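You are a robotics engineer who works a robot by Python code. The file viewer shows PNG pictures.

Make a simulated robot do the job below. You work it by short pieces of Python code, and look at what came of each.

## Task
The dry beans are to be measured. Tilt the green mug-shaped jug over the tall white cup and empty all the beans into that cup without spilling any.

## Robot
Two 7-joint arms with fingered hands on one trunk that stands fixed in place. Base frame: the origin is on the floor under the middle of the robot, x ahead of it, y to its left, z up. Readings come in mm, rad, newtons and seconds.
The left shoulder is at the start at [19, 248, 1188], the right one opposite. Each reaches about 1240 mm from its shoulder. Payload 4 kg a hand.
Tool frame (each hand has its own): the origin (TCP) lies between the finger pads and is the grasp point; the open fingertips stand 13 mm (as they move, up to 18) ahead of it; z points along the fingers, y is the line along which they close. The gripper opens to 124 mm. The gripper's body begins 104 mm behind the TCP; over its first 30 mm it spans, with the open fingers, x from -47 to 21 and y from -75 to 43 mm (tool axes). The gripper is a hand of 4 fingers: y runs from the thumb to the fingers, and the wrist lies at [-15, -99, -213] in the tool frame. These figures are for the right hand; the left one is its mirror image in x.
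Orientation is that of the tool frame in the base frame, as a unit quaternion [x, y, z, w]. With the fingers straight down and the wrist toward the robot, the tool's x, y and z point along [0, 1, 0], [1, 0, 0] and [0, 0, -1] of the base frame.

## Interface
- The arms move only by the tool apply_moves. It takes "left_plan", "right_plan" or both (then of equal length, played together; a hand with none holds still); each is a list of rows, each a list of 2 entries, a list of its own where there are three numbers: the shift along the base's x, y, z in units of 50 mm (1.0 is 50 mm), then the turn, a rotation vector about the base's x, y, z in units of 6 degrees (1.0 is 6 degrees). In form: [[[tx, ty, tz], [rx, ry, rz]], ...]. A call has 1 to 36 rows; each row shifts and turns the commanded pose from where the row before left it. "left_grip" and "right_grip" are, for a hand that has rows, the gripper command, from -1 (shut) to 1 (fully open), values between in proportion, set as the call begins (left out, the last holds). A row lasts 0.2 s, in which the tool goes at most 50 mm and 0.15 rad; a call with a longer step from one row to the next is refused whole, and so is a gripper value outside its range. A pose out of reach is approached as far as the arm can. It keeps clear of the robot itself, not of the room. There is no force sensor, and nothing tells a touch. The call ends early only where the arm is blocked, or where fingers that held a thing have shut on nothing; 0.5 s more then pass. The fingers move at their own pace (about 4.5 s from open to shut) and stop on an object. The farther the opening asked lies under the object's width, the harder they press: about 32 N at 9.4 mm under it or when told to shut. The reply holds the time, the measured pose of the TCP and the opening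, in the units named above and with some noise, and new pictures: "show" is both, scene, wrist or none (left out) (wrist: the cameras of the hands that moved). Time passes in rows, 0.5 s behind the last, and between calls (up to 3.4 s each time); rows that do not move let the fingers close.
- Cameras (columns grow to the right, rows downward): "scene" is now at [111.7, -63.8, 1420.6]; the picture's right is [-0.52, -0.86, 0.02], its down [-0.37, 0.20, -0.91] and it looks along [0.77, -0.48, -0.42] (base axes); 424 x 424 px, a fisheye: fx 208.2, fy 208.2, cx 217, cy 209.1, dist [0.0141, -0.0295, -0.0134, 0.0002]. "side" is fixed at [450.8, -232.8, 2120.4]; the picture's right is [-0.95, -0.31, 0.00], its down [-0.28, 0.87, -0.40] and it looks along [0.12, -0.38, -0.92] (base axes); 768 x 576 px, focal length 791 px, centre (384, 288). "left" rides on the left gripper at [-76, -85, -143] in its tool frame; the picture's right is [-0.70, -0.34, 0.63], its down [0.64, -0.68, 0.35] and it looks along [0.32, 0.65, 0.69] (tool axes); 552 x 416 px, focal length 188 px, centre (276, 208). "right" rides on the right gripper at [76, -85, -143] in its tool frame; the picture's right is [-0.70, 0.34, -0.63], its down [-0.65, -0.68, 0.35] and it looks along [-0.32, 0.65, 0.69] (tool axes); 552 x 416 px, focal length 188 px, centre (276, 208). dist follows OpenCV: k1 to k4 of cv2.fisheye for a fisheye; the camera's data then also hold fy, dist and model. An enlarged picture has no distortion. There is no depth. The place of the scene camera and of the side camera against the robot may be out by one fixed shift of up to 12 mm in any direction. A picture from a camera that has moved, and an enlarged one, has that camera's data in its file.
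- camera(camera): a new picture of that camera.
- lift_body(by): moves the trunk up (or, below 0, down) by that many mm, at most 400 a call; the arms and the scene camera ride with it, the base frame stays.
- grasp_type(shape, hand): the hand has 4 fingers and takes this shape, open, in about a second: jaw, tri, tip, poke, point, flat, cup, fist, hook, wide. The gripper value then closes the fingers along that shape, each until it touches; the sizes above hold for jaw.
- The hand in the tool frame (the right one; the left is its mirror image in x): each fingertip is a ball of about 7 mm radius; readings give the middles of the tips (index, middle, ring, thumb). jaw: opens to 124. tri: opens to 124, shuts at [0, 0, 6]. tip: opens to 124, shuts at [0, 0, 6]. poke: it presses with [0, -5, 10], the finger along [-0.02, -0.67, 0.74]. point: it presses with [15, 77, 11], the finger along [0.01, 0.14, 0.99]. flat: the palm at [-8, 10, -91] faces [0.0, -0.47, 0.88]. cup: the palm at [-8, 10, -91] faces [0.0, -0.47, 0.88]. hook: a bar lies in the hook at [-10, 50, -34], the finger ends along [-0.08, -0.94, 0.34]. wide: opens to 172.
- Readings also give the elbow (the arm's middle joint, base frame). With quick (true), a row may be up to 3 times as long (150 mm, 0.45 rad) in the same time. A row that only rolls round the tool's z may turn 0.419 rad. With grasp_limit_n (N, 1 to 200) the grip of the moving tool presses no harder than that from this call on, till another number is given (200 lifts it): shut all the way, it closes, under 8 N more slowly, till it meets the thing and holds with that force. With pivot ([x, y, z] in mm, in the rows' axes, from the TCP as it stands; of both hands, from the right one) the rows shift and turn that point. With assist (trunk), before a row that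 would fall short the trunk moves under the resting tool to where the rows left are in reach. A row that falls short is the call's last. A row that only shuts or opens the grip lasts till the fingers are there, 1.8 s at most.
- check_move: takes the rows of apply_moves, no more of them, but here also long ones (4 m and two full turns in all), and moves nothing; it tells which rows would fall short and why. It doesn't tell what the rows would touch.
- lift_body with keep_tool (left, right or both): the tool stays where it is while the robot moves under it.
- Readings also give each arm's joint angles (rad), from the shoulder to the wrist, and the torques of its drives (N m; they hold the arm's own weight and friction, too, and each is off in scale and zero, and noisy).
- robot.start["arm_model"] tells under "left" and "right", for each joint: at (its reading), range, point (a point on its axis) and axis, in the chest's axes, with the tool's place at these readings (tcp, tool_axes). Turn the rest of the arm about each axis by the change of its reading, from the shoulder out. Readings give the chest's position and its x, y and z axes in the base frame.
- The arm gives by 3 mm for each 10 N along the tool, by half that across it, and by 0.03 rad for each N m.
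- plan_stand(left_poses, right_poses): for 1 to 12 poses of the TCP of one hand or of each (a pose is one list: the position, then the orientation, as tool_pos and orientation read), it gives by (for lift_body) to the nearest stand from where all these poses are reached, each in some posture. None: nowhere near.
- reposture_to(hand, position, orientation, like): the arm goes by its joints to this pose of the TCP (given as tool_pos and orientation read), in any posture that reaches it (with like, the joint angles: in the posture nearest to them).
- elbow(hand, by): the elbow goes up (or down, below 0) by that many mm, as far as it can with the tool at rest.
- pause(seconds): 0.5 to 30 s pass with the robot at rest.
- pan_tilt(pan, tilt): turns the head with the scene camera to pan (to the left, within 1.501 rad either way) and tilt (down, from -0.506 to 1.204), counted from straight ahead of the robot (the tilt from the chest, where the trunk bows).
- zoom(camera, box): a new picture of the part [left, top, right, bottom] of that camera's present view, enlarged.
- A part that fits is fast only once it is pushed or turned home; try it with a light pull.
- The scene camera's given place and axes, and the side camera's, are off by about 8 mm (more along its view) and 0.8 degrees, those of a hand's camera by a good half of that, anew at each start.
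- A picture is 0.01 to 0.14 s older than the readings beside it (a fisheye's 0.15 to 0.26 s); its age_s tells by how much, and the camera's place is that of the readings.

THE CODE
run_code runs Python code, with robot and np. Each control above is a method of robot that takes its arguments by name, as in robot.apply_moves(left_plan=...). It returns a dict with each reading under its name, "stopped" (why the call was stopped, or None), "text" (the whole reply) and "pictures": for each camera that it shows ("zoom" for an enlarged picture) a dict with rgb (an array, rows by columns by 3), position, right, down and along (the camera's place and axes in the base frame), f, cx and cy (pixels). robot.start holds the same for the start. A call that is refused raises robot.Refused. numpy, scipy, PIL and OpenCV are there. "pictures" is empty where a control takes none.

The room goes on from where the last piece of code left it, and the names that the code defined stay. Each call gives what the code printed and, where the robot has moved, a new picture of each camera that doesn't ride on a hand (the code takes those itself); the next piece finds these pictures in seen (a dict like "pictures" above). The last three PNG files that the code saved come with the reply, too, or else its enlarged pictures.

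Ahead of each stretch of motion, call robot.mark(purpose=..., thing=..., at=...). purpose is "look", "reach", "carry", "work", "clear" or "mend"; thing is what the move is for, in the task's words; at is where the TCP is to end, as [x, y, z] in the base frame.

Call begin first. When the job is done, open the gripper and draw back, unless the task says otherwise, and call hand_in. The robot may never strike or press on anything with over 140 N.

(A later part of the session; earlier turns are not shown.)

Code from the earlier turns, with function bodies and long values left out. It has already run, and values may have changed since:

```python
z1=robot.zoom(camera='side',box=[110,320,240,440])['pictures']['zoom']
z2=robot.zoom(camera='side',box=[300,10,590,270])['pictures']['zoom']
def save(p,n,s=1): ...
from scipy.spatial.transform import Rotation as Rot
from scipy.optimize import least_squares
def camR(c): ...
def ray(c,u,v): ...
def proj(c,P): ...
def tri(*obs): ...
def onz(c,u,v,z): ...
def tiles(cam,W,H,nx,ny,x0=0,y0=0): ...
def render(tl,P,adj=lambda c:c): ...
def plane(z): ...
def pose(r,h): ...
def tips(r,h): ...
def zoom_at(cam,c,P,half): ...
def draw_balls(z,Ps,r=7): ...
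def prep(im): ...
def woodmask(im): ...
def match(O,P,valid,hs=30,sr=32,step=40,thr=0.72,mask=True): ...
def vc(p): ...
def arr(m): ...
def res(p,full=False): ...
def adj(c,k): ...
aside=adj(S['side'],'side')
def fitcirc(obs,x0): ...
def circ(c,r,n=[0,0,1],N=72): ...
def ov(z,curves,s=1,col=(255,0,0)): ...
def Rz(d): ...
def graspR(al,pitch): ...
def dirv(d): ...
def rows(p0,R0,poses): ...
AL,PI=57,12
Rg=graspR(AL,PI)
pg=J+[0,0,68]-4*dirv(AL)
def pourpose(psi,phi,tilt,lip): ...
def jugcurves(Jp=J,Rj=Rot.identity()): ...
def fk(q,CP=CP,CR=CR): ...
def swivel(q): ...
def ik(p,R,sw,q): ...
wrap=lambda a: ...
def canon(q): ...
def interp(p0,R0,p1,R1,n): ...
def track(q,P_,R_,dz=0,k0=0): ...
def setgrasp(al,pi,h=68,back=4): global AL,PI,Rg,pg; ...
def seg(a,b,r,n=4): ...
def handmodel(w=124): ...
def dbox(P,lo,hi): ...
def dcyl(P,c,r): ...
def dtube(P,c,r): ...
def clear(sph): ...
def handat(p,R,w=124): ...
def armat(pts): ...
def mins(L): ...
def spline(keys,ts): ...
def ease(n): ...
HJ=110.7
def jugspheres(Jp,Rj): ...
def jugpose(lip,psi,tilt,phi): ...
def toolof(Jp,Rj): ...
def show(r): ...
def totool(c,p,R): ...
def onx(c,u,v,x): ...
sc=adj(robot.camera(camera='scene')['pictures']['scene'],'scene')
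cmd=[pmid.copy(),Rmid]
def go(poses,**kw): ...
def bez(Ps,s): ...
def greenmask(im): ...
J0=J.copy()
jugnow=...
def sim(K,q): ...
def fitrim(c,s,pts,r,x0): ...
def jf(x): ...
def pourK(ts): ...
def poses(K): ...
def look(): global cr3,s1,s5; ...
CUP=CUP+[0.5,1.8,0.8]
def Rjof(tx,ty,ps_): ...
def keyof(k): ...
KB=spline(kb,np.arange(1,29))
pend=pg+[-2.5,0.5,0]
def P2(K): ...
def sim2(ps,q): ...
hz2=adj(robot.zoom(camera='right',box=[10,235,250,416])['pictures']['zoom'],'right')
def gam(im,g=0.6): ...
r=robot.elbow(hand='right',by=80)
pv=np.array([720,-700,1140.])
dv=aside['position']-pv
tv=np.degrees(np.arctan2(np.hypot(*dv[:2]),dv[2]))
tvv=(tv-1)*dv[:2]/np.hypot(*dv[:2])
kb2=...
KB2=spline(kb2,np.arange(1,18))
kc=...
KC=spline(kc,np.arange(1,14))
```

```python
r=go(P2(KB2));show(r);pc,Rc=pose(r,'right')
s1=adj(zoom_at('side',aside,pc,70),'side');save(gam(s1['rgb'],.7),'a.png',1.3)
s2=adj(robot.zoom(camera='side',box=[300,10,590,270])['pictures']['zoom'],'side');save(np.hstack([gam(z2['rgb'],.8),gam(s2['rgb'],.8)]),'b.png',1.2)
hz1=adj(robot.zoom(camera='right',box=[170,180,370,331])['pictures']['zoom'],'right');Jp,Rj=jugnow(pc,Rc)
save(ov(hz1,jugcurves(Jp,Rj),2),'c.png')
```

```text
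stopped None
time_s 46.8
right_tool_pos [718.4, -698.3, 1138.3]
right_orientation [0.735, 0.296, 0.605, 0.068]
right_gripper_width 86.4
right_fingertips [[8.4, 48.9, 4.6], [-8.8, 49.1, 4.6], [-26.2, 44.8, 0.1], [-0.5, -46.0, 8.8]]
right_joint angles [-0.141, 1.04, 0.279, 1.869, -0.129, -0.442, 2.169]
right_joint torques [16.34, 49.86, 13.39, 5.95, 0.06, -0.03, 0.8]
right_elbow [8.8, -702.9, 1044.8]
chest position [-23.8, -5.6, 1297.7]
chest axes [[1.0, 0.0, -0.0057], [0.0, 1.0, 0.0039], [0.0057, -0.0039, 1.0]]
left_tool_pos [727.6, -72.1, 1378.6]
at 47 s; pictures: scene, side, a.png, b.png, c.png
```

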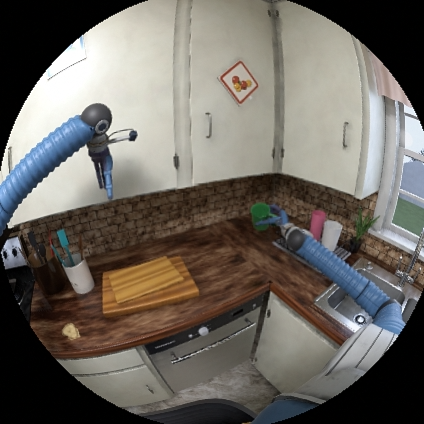

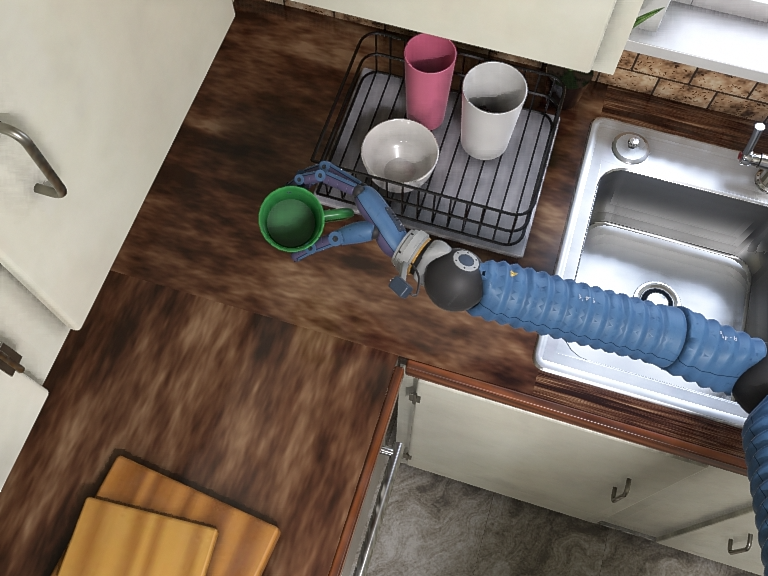

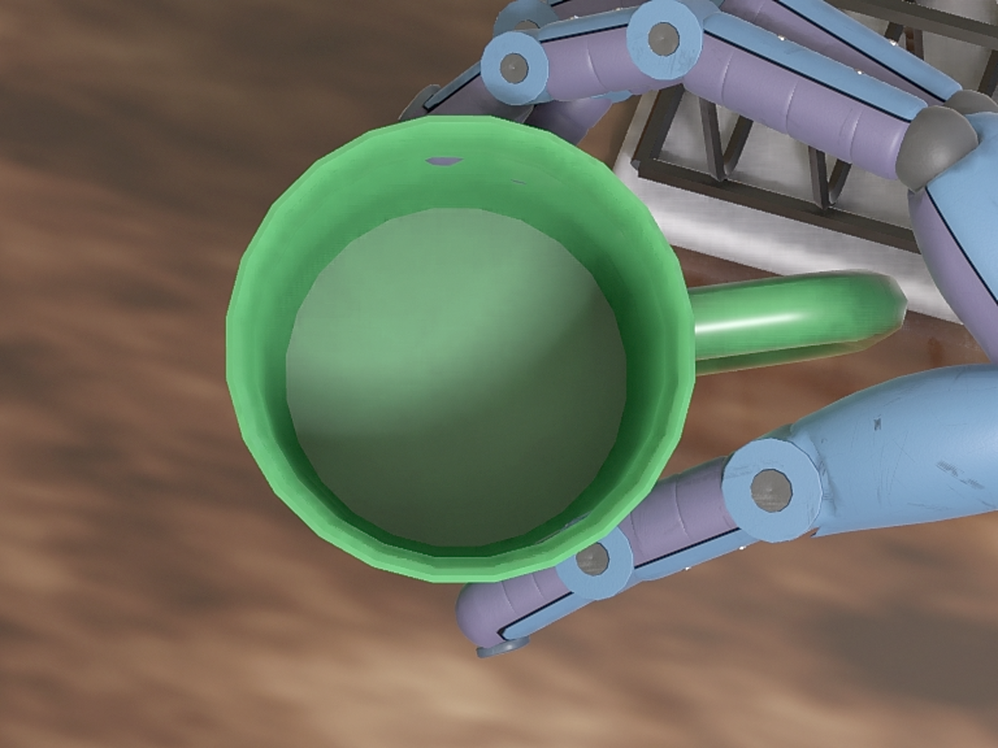

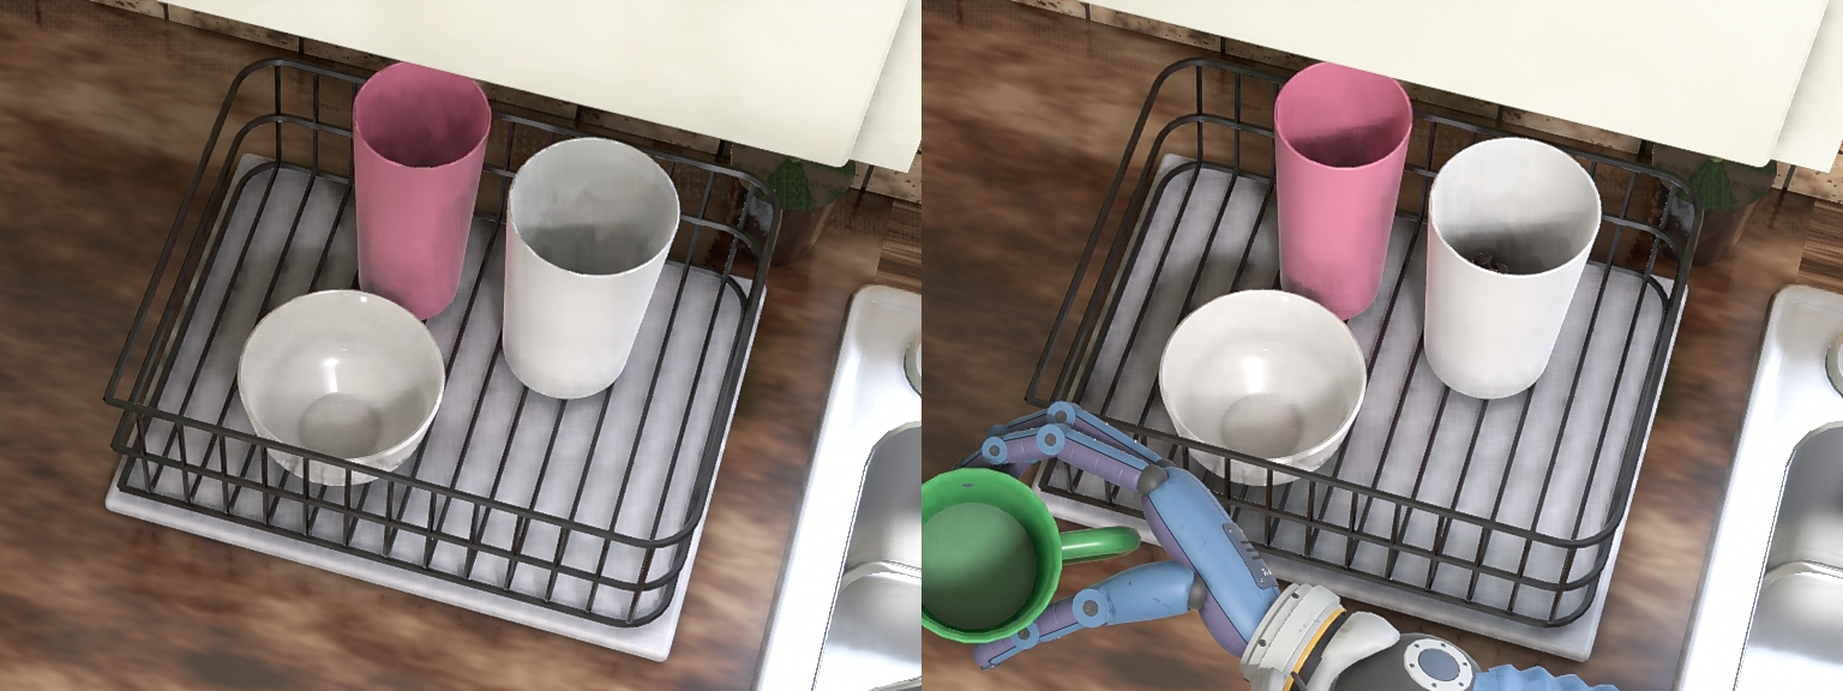

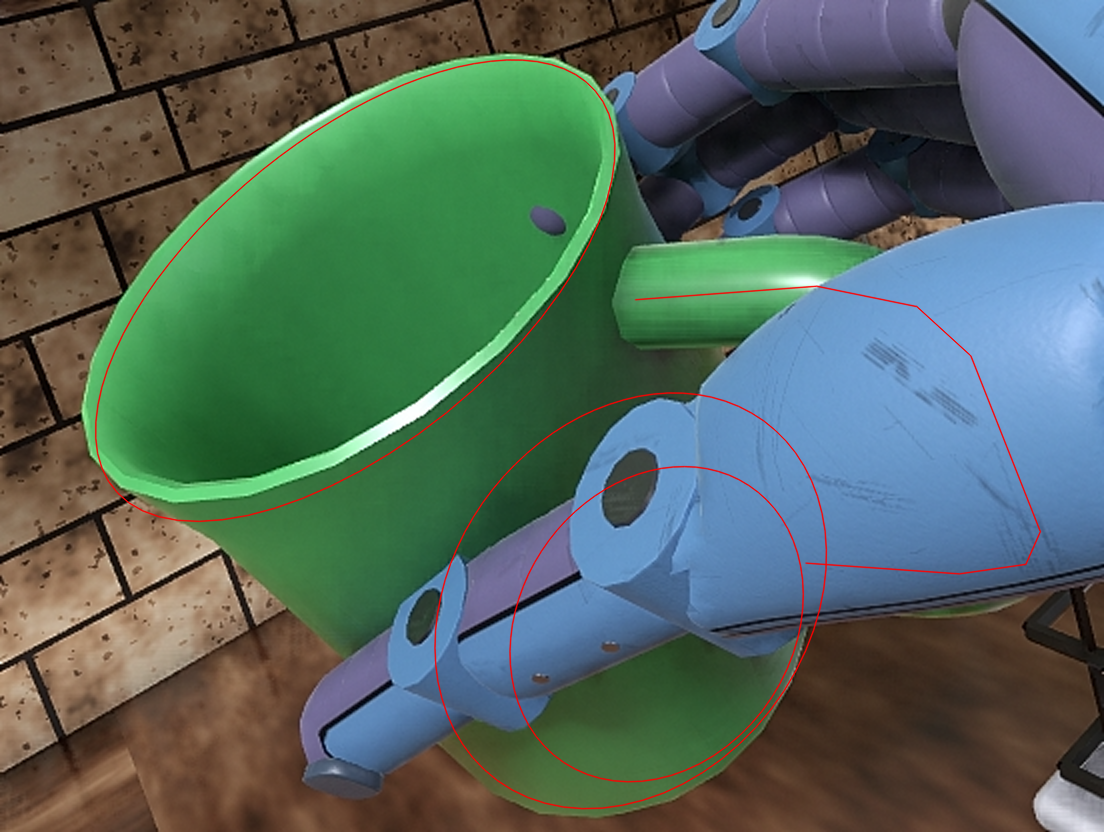

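```python
rim=[(82,415),(100,340),(155,262),(240,178),(350,98),(430,68),(520,54),(575,66),(612,110),(610,190),(562,280),(492,357),(400,430),(290,483),(180,502),(115,486)]
sil=[(215,545),(345,655),(635,180),(665,238)];bot=[(580,816),(720,772),(795,675),(470,778)]
o=least_squares(jf,np.zeros(5));print(o.x,abs(o.fun).max())
Rf=Rot.from_rotvec(Rj.apply([o.x[3],o.x[4],0])/57.3)*Rj;c=Jp+Rj.apply([0,0,HJ])+o.x[:3]
Rend=Rf.inv()*Rc
rimstand=np.array([J0[0],J0[1],1019.8])
pend=rimstand+Rf.inv().apply(pc-c);print(pend,pg,np.degrees((Rend*Rg.inv()).as_rotvec()))
assert np.linalg.norm(pend-pg)<8 and abs(pend[2]-978)<2.5
dR=(Rend*Rg.inv()).as_rotvec()
kc=[[0,*pv,*tvv,69],[1,*(pv+[5,8,-3]),*(tvv*.96),70],[7,820,-535,1062,*(tvv*.25),89],[11,*(pend+[-2,-4,25]),0,0,96],[13,*(pend+[0,0,10]),0,0,96],[17,*pend,0,0,96]]
KC=spline(kc,np.arange(1,18))
ps=[(P_,Rot.from_rotvec(dR*min(1,(i+1)/11))*R_) for i,(P_,R_) in enumerate(P2(KC))]
r=go(ps);show(r);pc,Rc=pose(r,'right')
s1=adj(zoom_at('side',aside,pc+Rc.apply([0,0,-35]),90),'side');save(ov(s1,jugcurves(J0)[:1],1.5),'a.png')
s5=adj(zoom_at('scene',sc,pc+Rc.apply([0,0,-50]),30),'scene');save(ov(s5,jugcurves(J0)[:1],2),'b.png')
hz3=adj(robot.zoom(camera='right',box=[170,180,370,331])['pictures']['zoom'],'right')
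save(np.hstack([ov(hz3,jugcurves(J0)[:1]),np.dstack([greenmask(hz1['rgb']),greenmask(hz3['rgb']),greenmask(hz3['rgb'])]).astype(np.uint8)*255]),'c.png',1.5)
```

```text
[-0.118 -0.165  1.884  1.641  0.253] 1.4206246516520338
[ 851.4   -462.212  976.938] [ 856.668 -461.897  978.   ] [-1.641 -0.253  0.   ]
stopped None
time_s 50.8
right_tool_pos [850.1, -461.3, 977.3]
right_orientation [0.741, 0.359, 0.516, -0.237]
right_gripper_width 86.3
right_fingertips [[8.4, 48.9, 4.6], [-8.8, 49.1, 4.6], [-26.2, 44.8, 0.1], [-1.1, -47.0, 6.7]]
right_joint angles [0.564, 1.066, -0.703, 1.614, 0.555, -0.265, 1.941]
right_joint torques [25.45, 37.6, 13.29, 4.11, 0.29, 0.08, 0.71]
right_elbow [177.5, -691.0, 1084.6]
chest position [-23.2, -3.3, 1299.2]
chest axes [[1.0, 0.0, -0.0064], [0.0, 1.0, 0.0033], [0.0064, -0.0033, 1.0]]
left_tool_pos [727.5, -72.3, 1378.8]
at 51 s; pictures: scene, side, a.png, b.png, c.png
```

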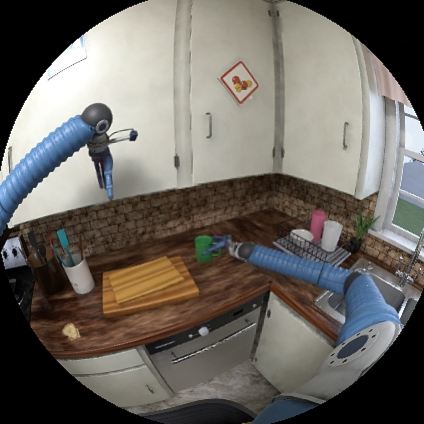

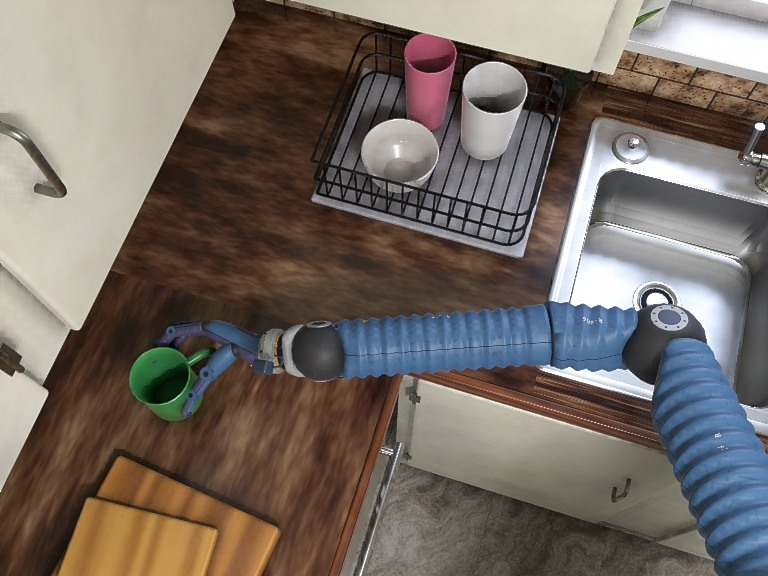

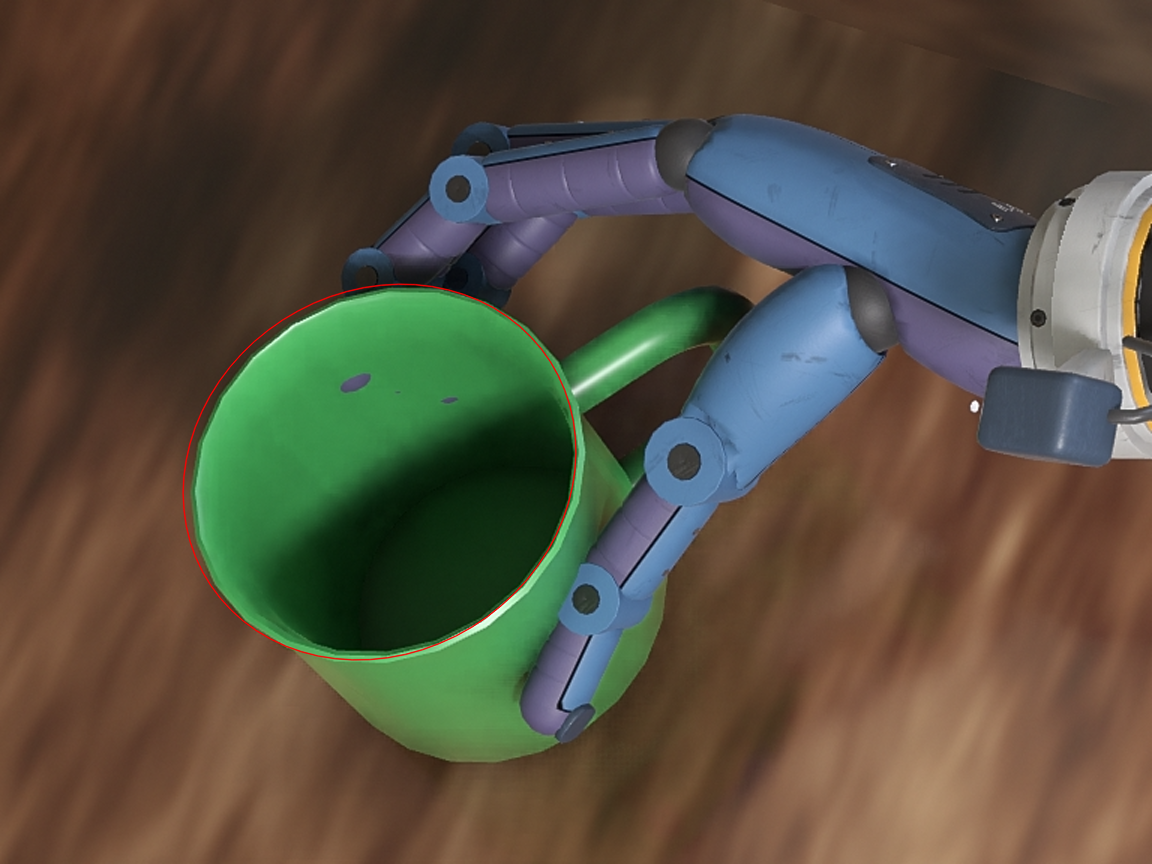

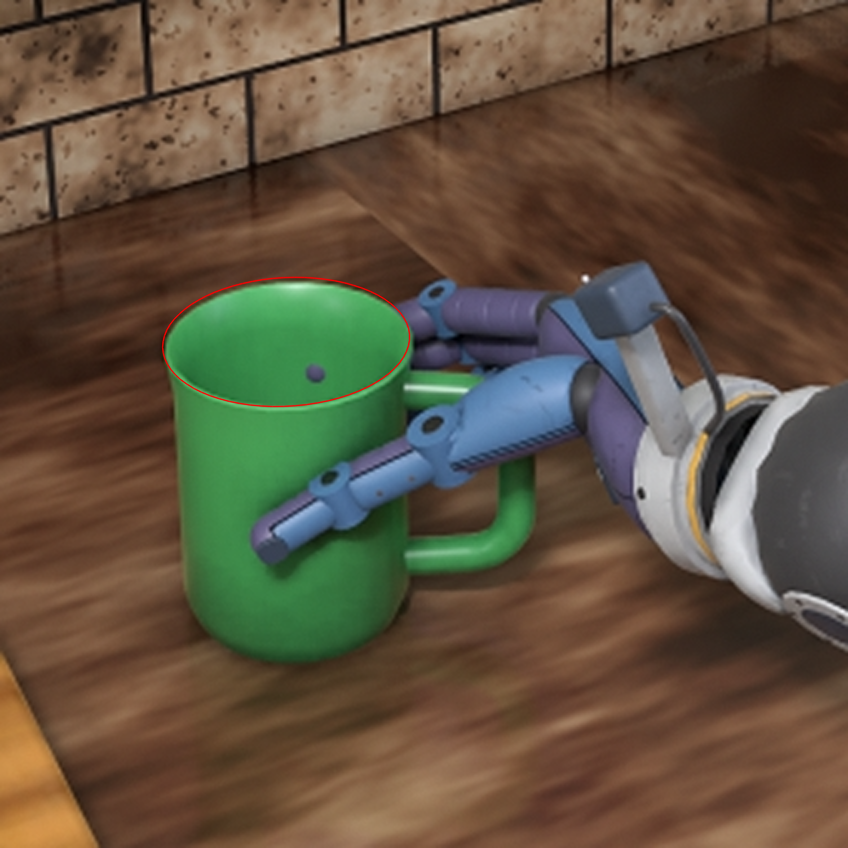

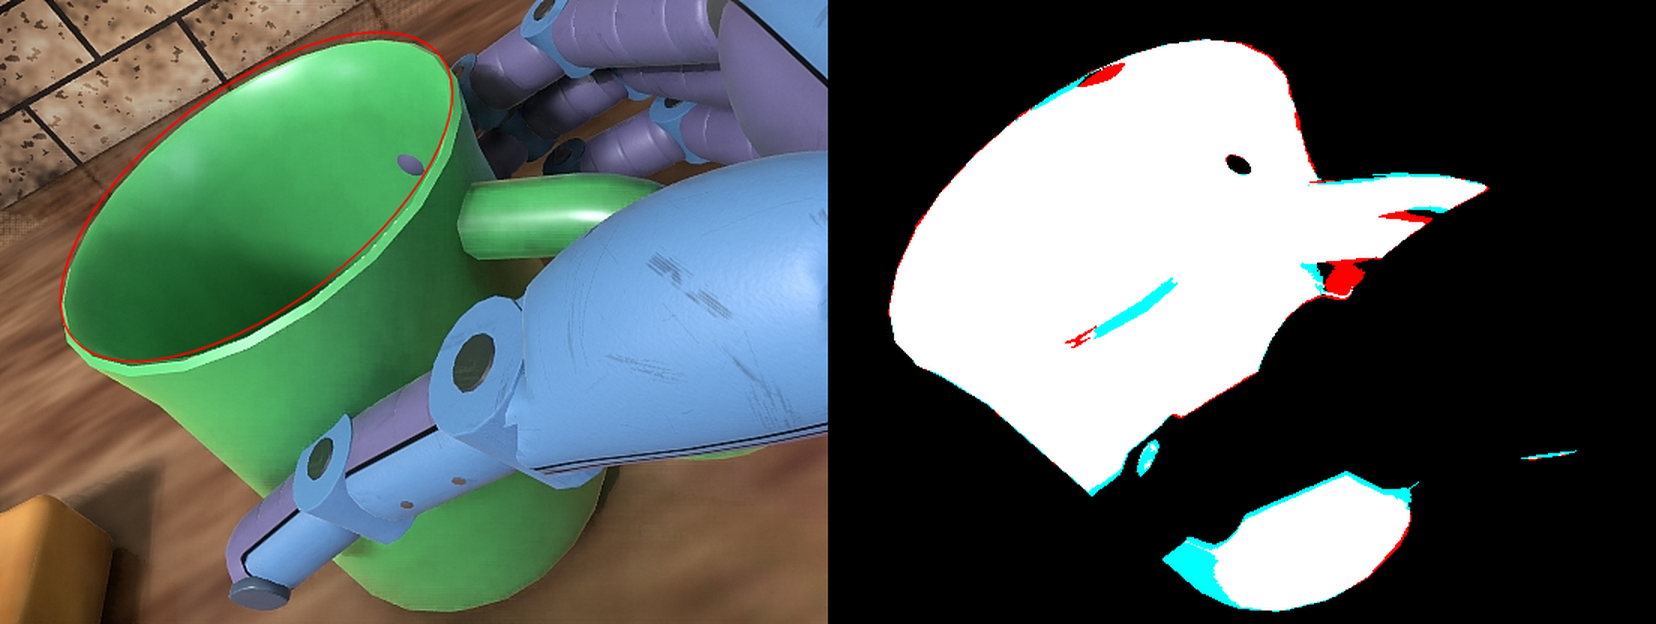

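```python
pout=np.array([715,-560,1095.])
robot.mark(purpose='clear',thing='green mug-shaped jug',at=[float(v) for v in pout])
r=go([(cmd[0].copy(),cmd[1])],right_grip=1.0);print(r['right_gripper_width'],r['stopped'])
if r['right_gripper_width']>112:
    ps=[(bez([pend,pend-80*dirv(AL)+[0,0,15],pend-150*dirv(AL)+[0,10,70],pout],s),Rend) for s in ease(10)]
    r=go(ps);show(r)
f1=robot.zoom(camera='side',box=[110,320,240,440])['pictures']['zoom'];save(np.hstack([z1['rgb'],f1['rgb']]),'a.png')
f2=robot.zoom(camera='side',box=[300,10,590,270])['pictures']['zoom'];save(gam(f2['rgb'],.7),'b.png',1.5)
f3=zoom_at('scene',sc,CUP+[20,40,-100],50);save(gam(f3['rgb'],.8),'c.png',2.4)
```

```text
122.8 None
stopped None
time_s 55.4
right_tool_pos [712.8, -559.1, 1094.2]
right_orientation [0.742, 0.359, 0.513, -0.238]
right_gripper_width 123.1
right_fingertips [[7.8, 69.2, 5.4], [-9.2, 69.5, 5.2], [-26.0, 70.1, -0.5], [1.0, -69.3, 2.9]]
right_joint angles [0.016, 1.51, -0.241, 1.876, 0.489, -0.14, 2.307]
right_joint torques [18.27, 53.17, 14.21, -0.61, 0.33, 0.0, 0.8]
right_elbow [45.8, -765.8, 1262.0]
chest position [-24.1, -5.4, 1298.2]
chest axes [[1.0, 0.0, -0.0056], [0.0, 1.0, 0.004], [0.0056, -0.004, 1.0]]
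left_tool_pos [727.3, -72.2, 1378.9]
at 55 s; pictures: scene, side, a.png, b.png, c.png
```

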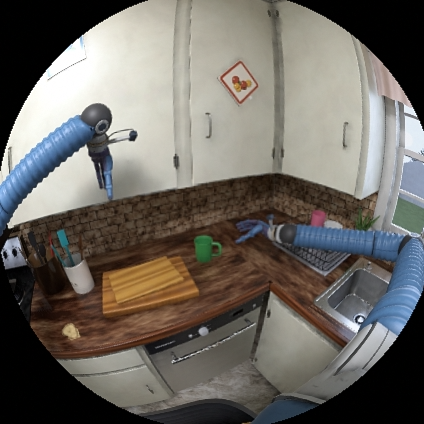

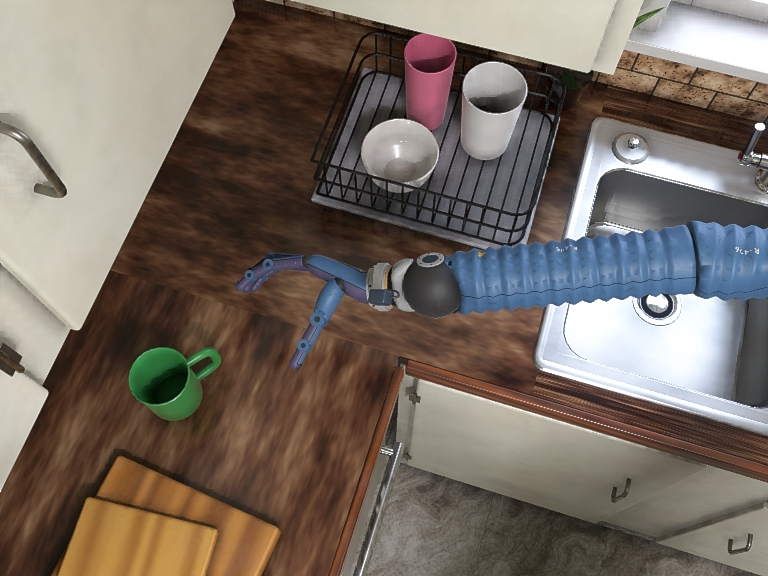

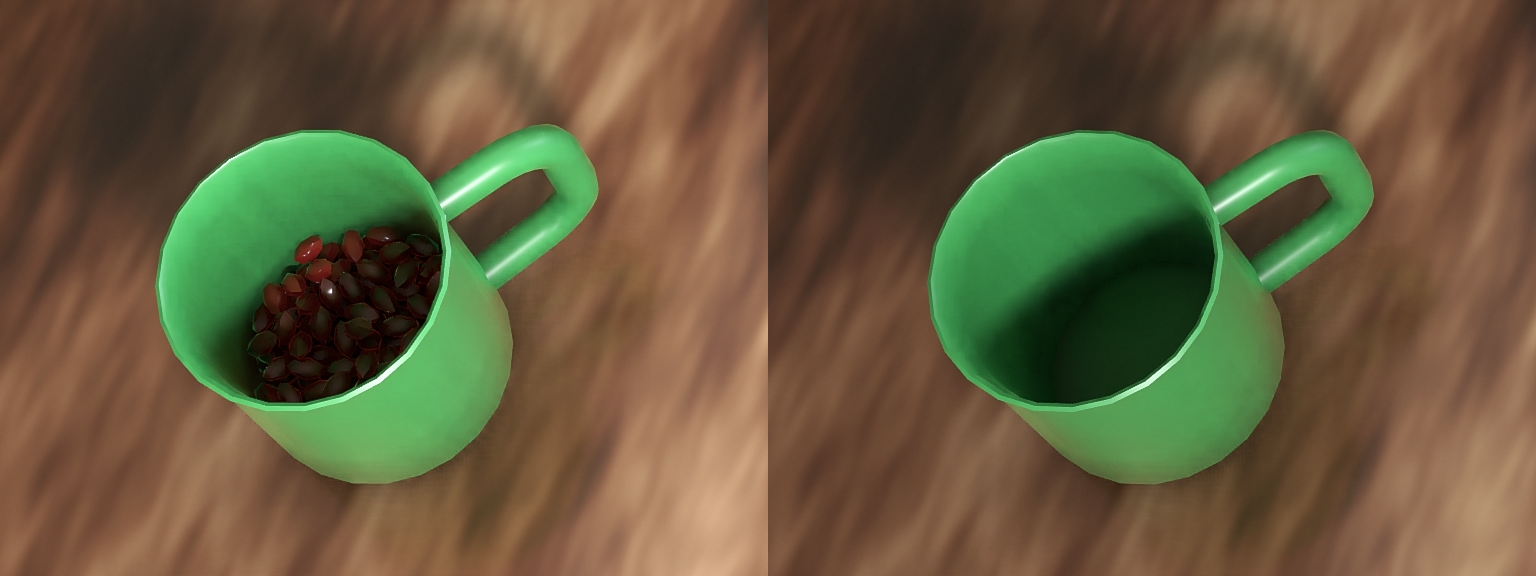

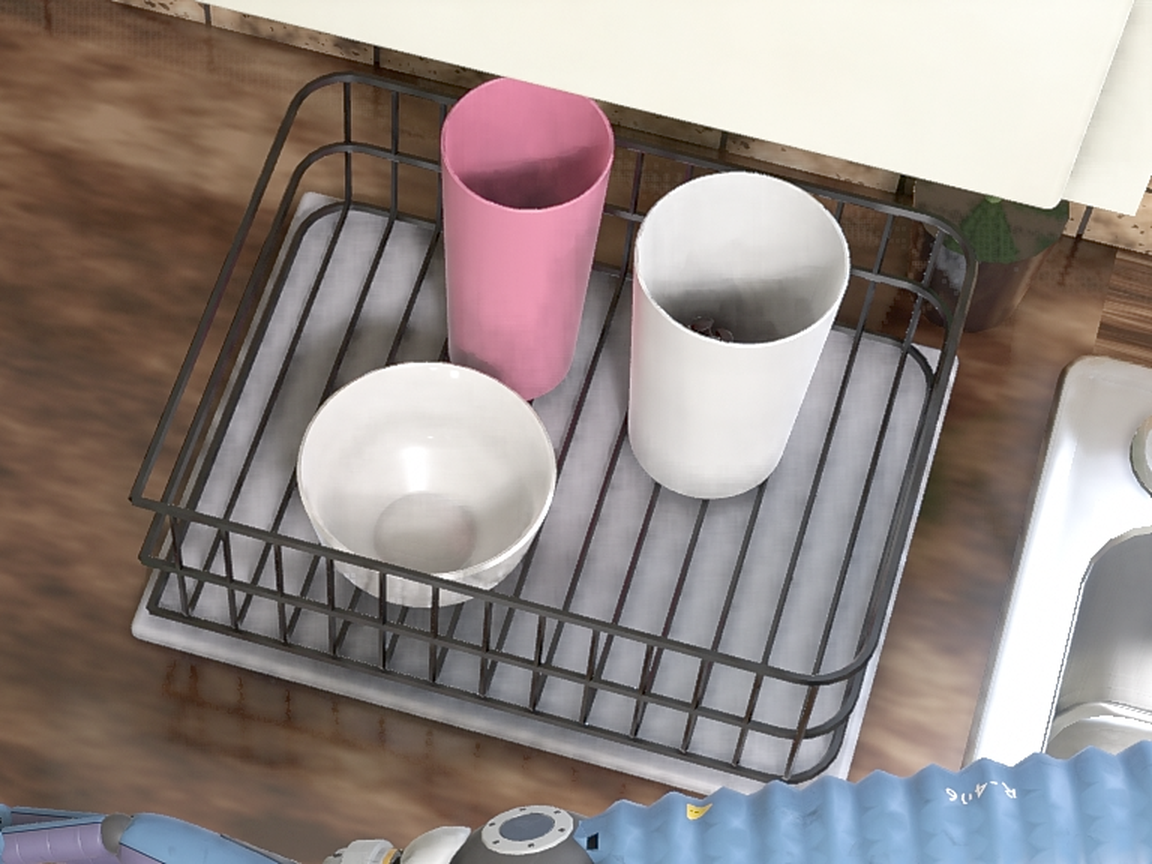

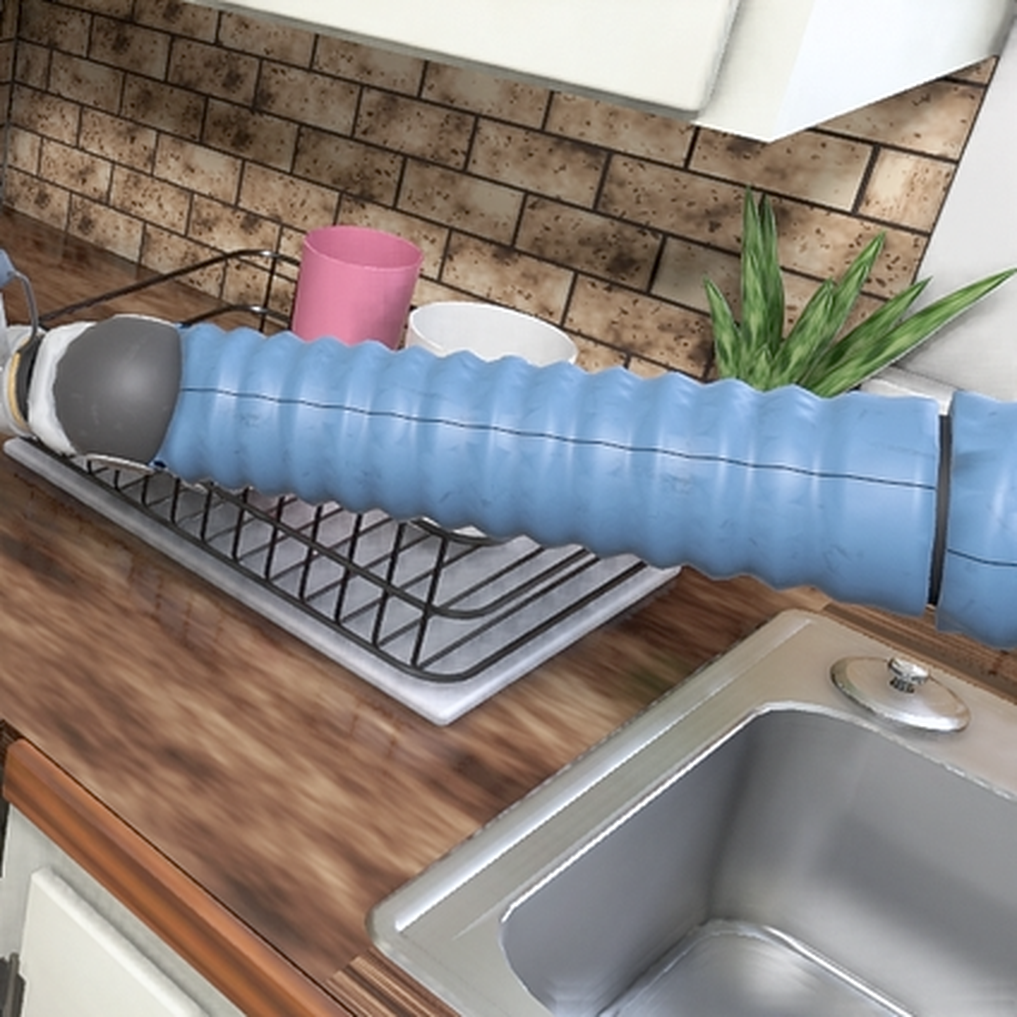

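Request:
hand_in()

```text
Handed in.
```

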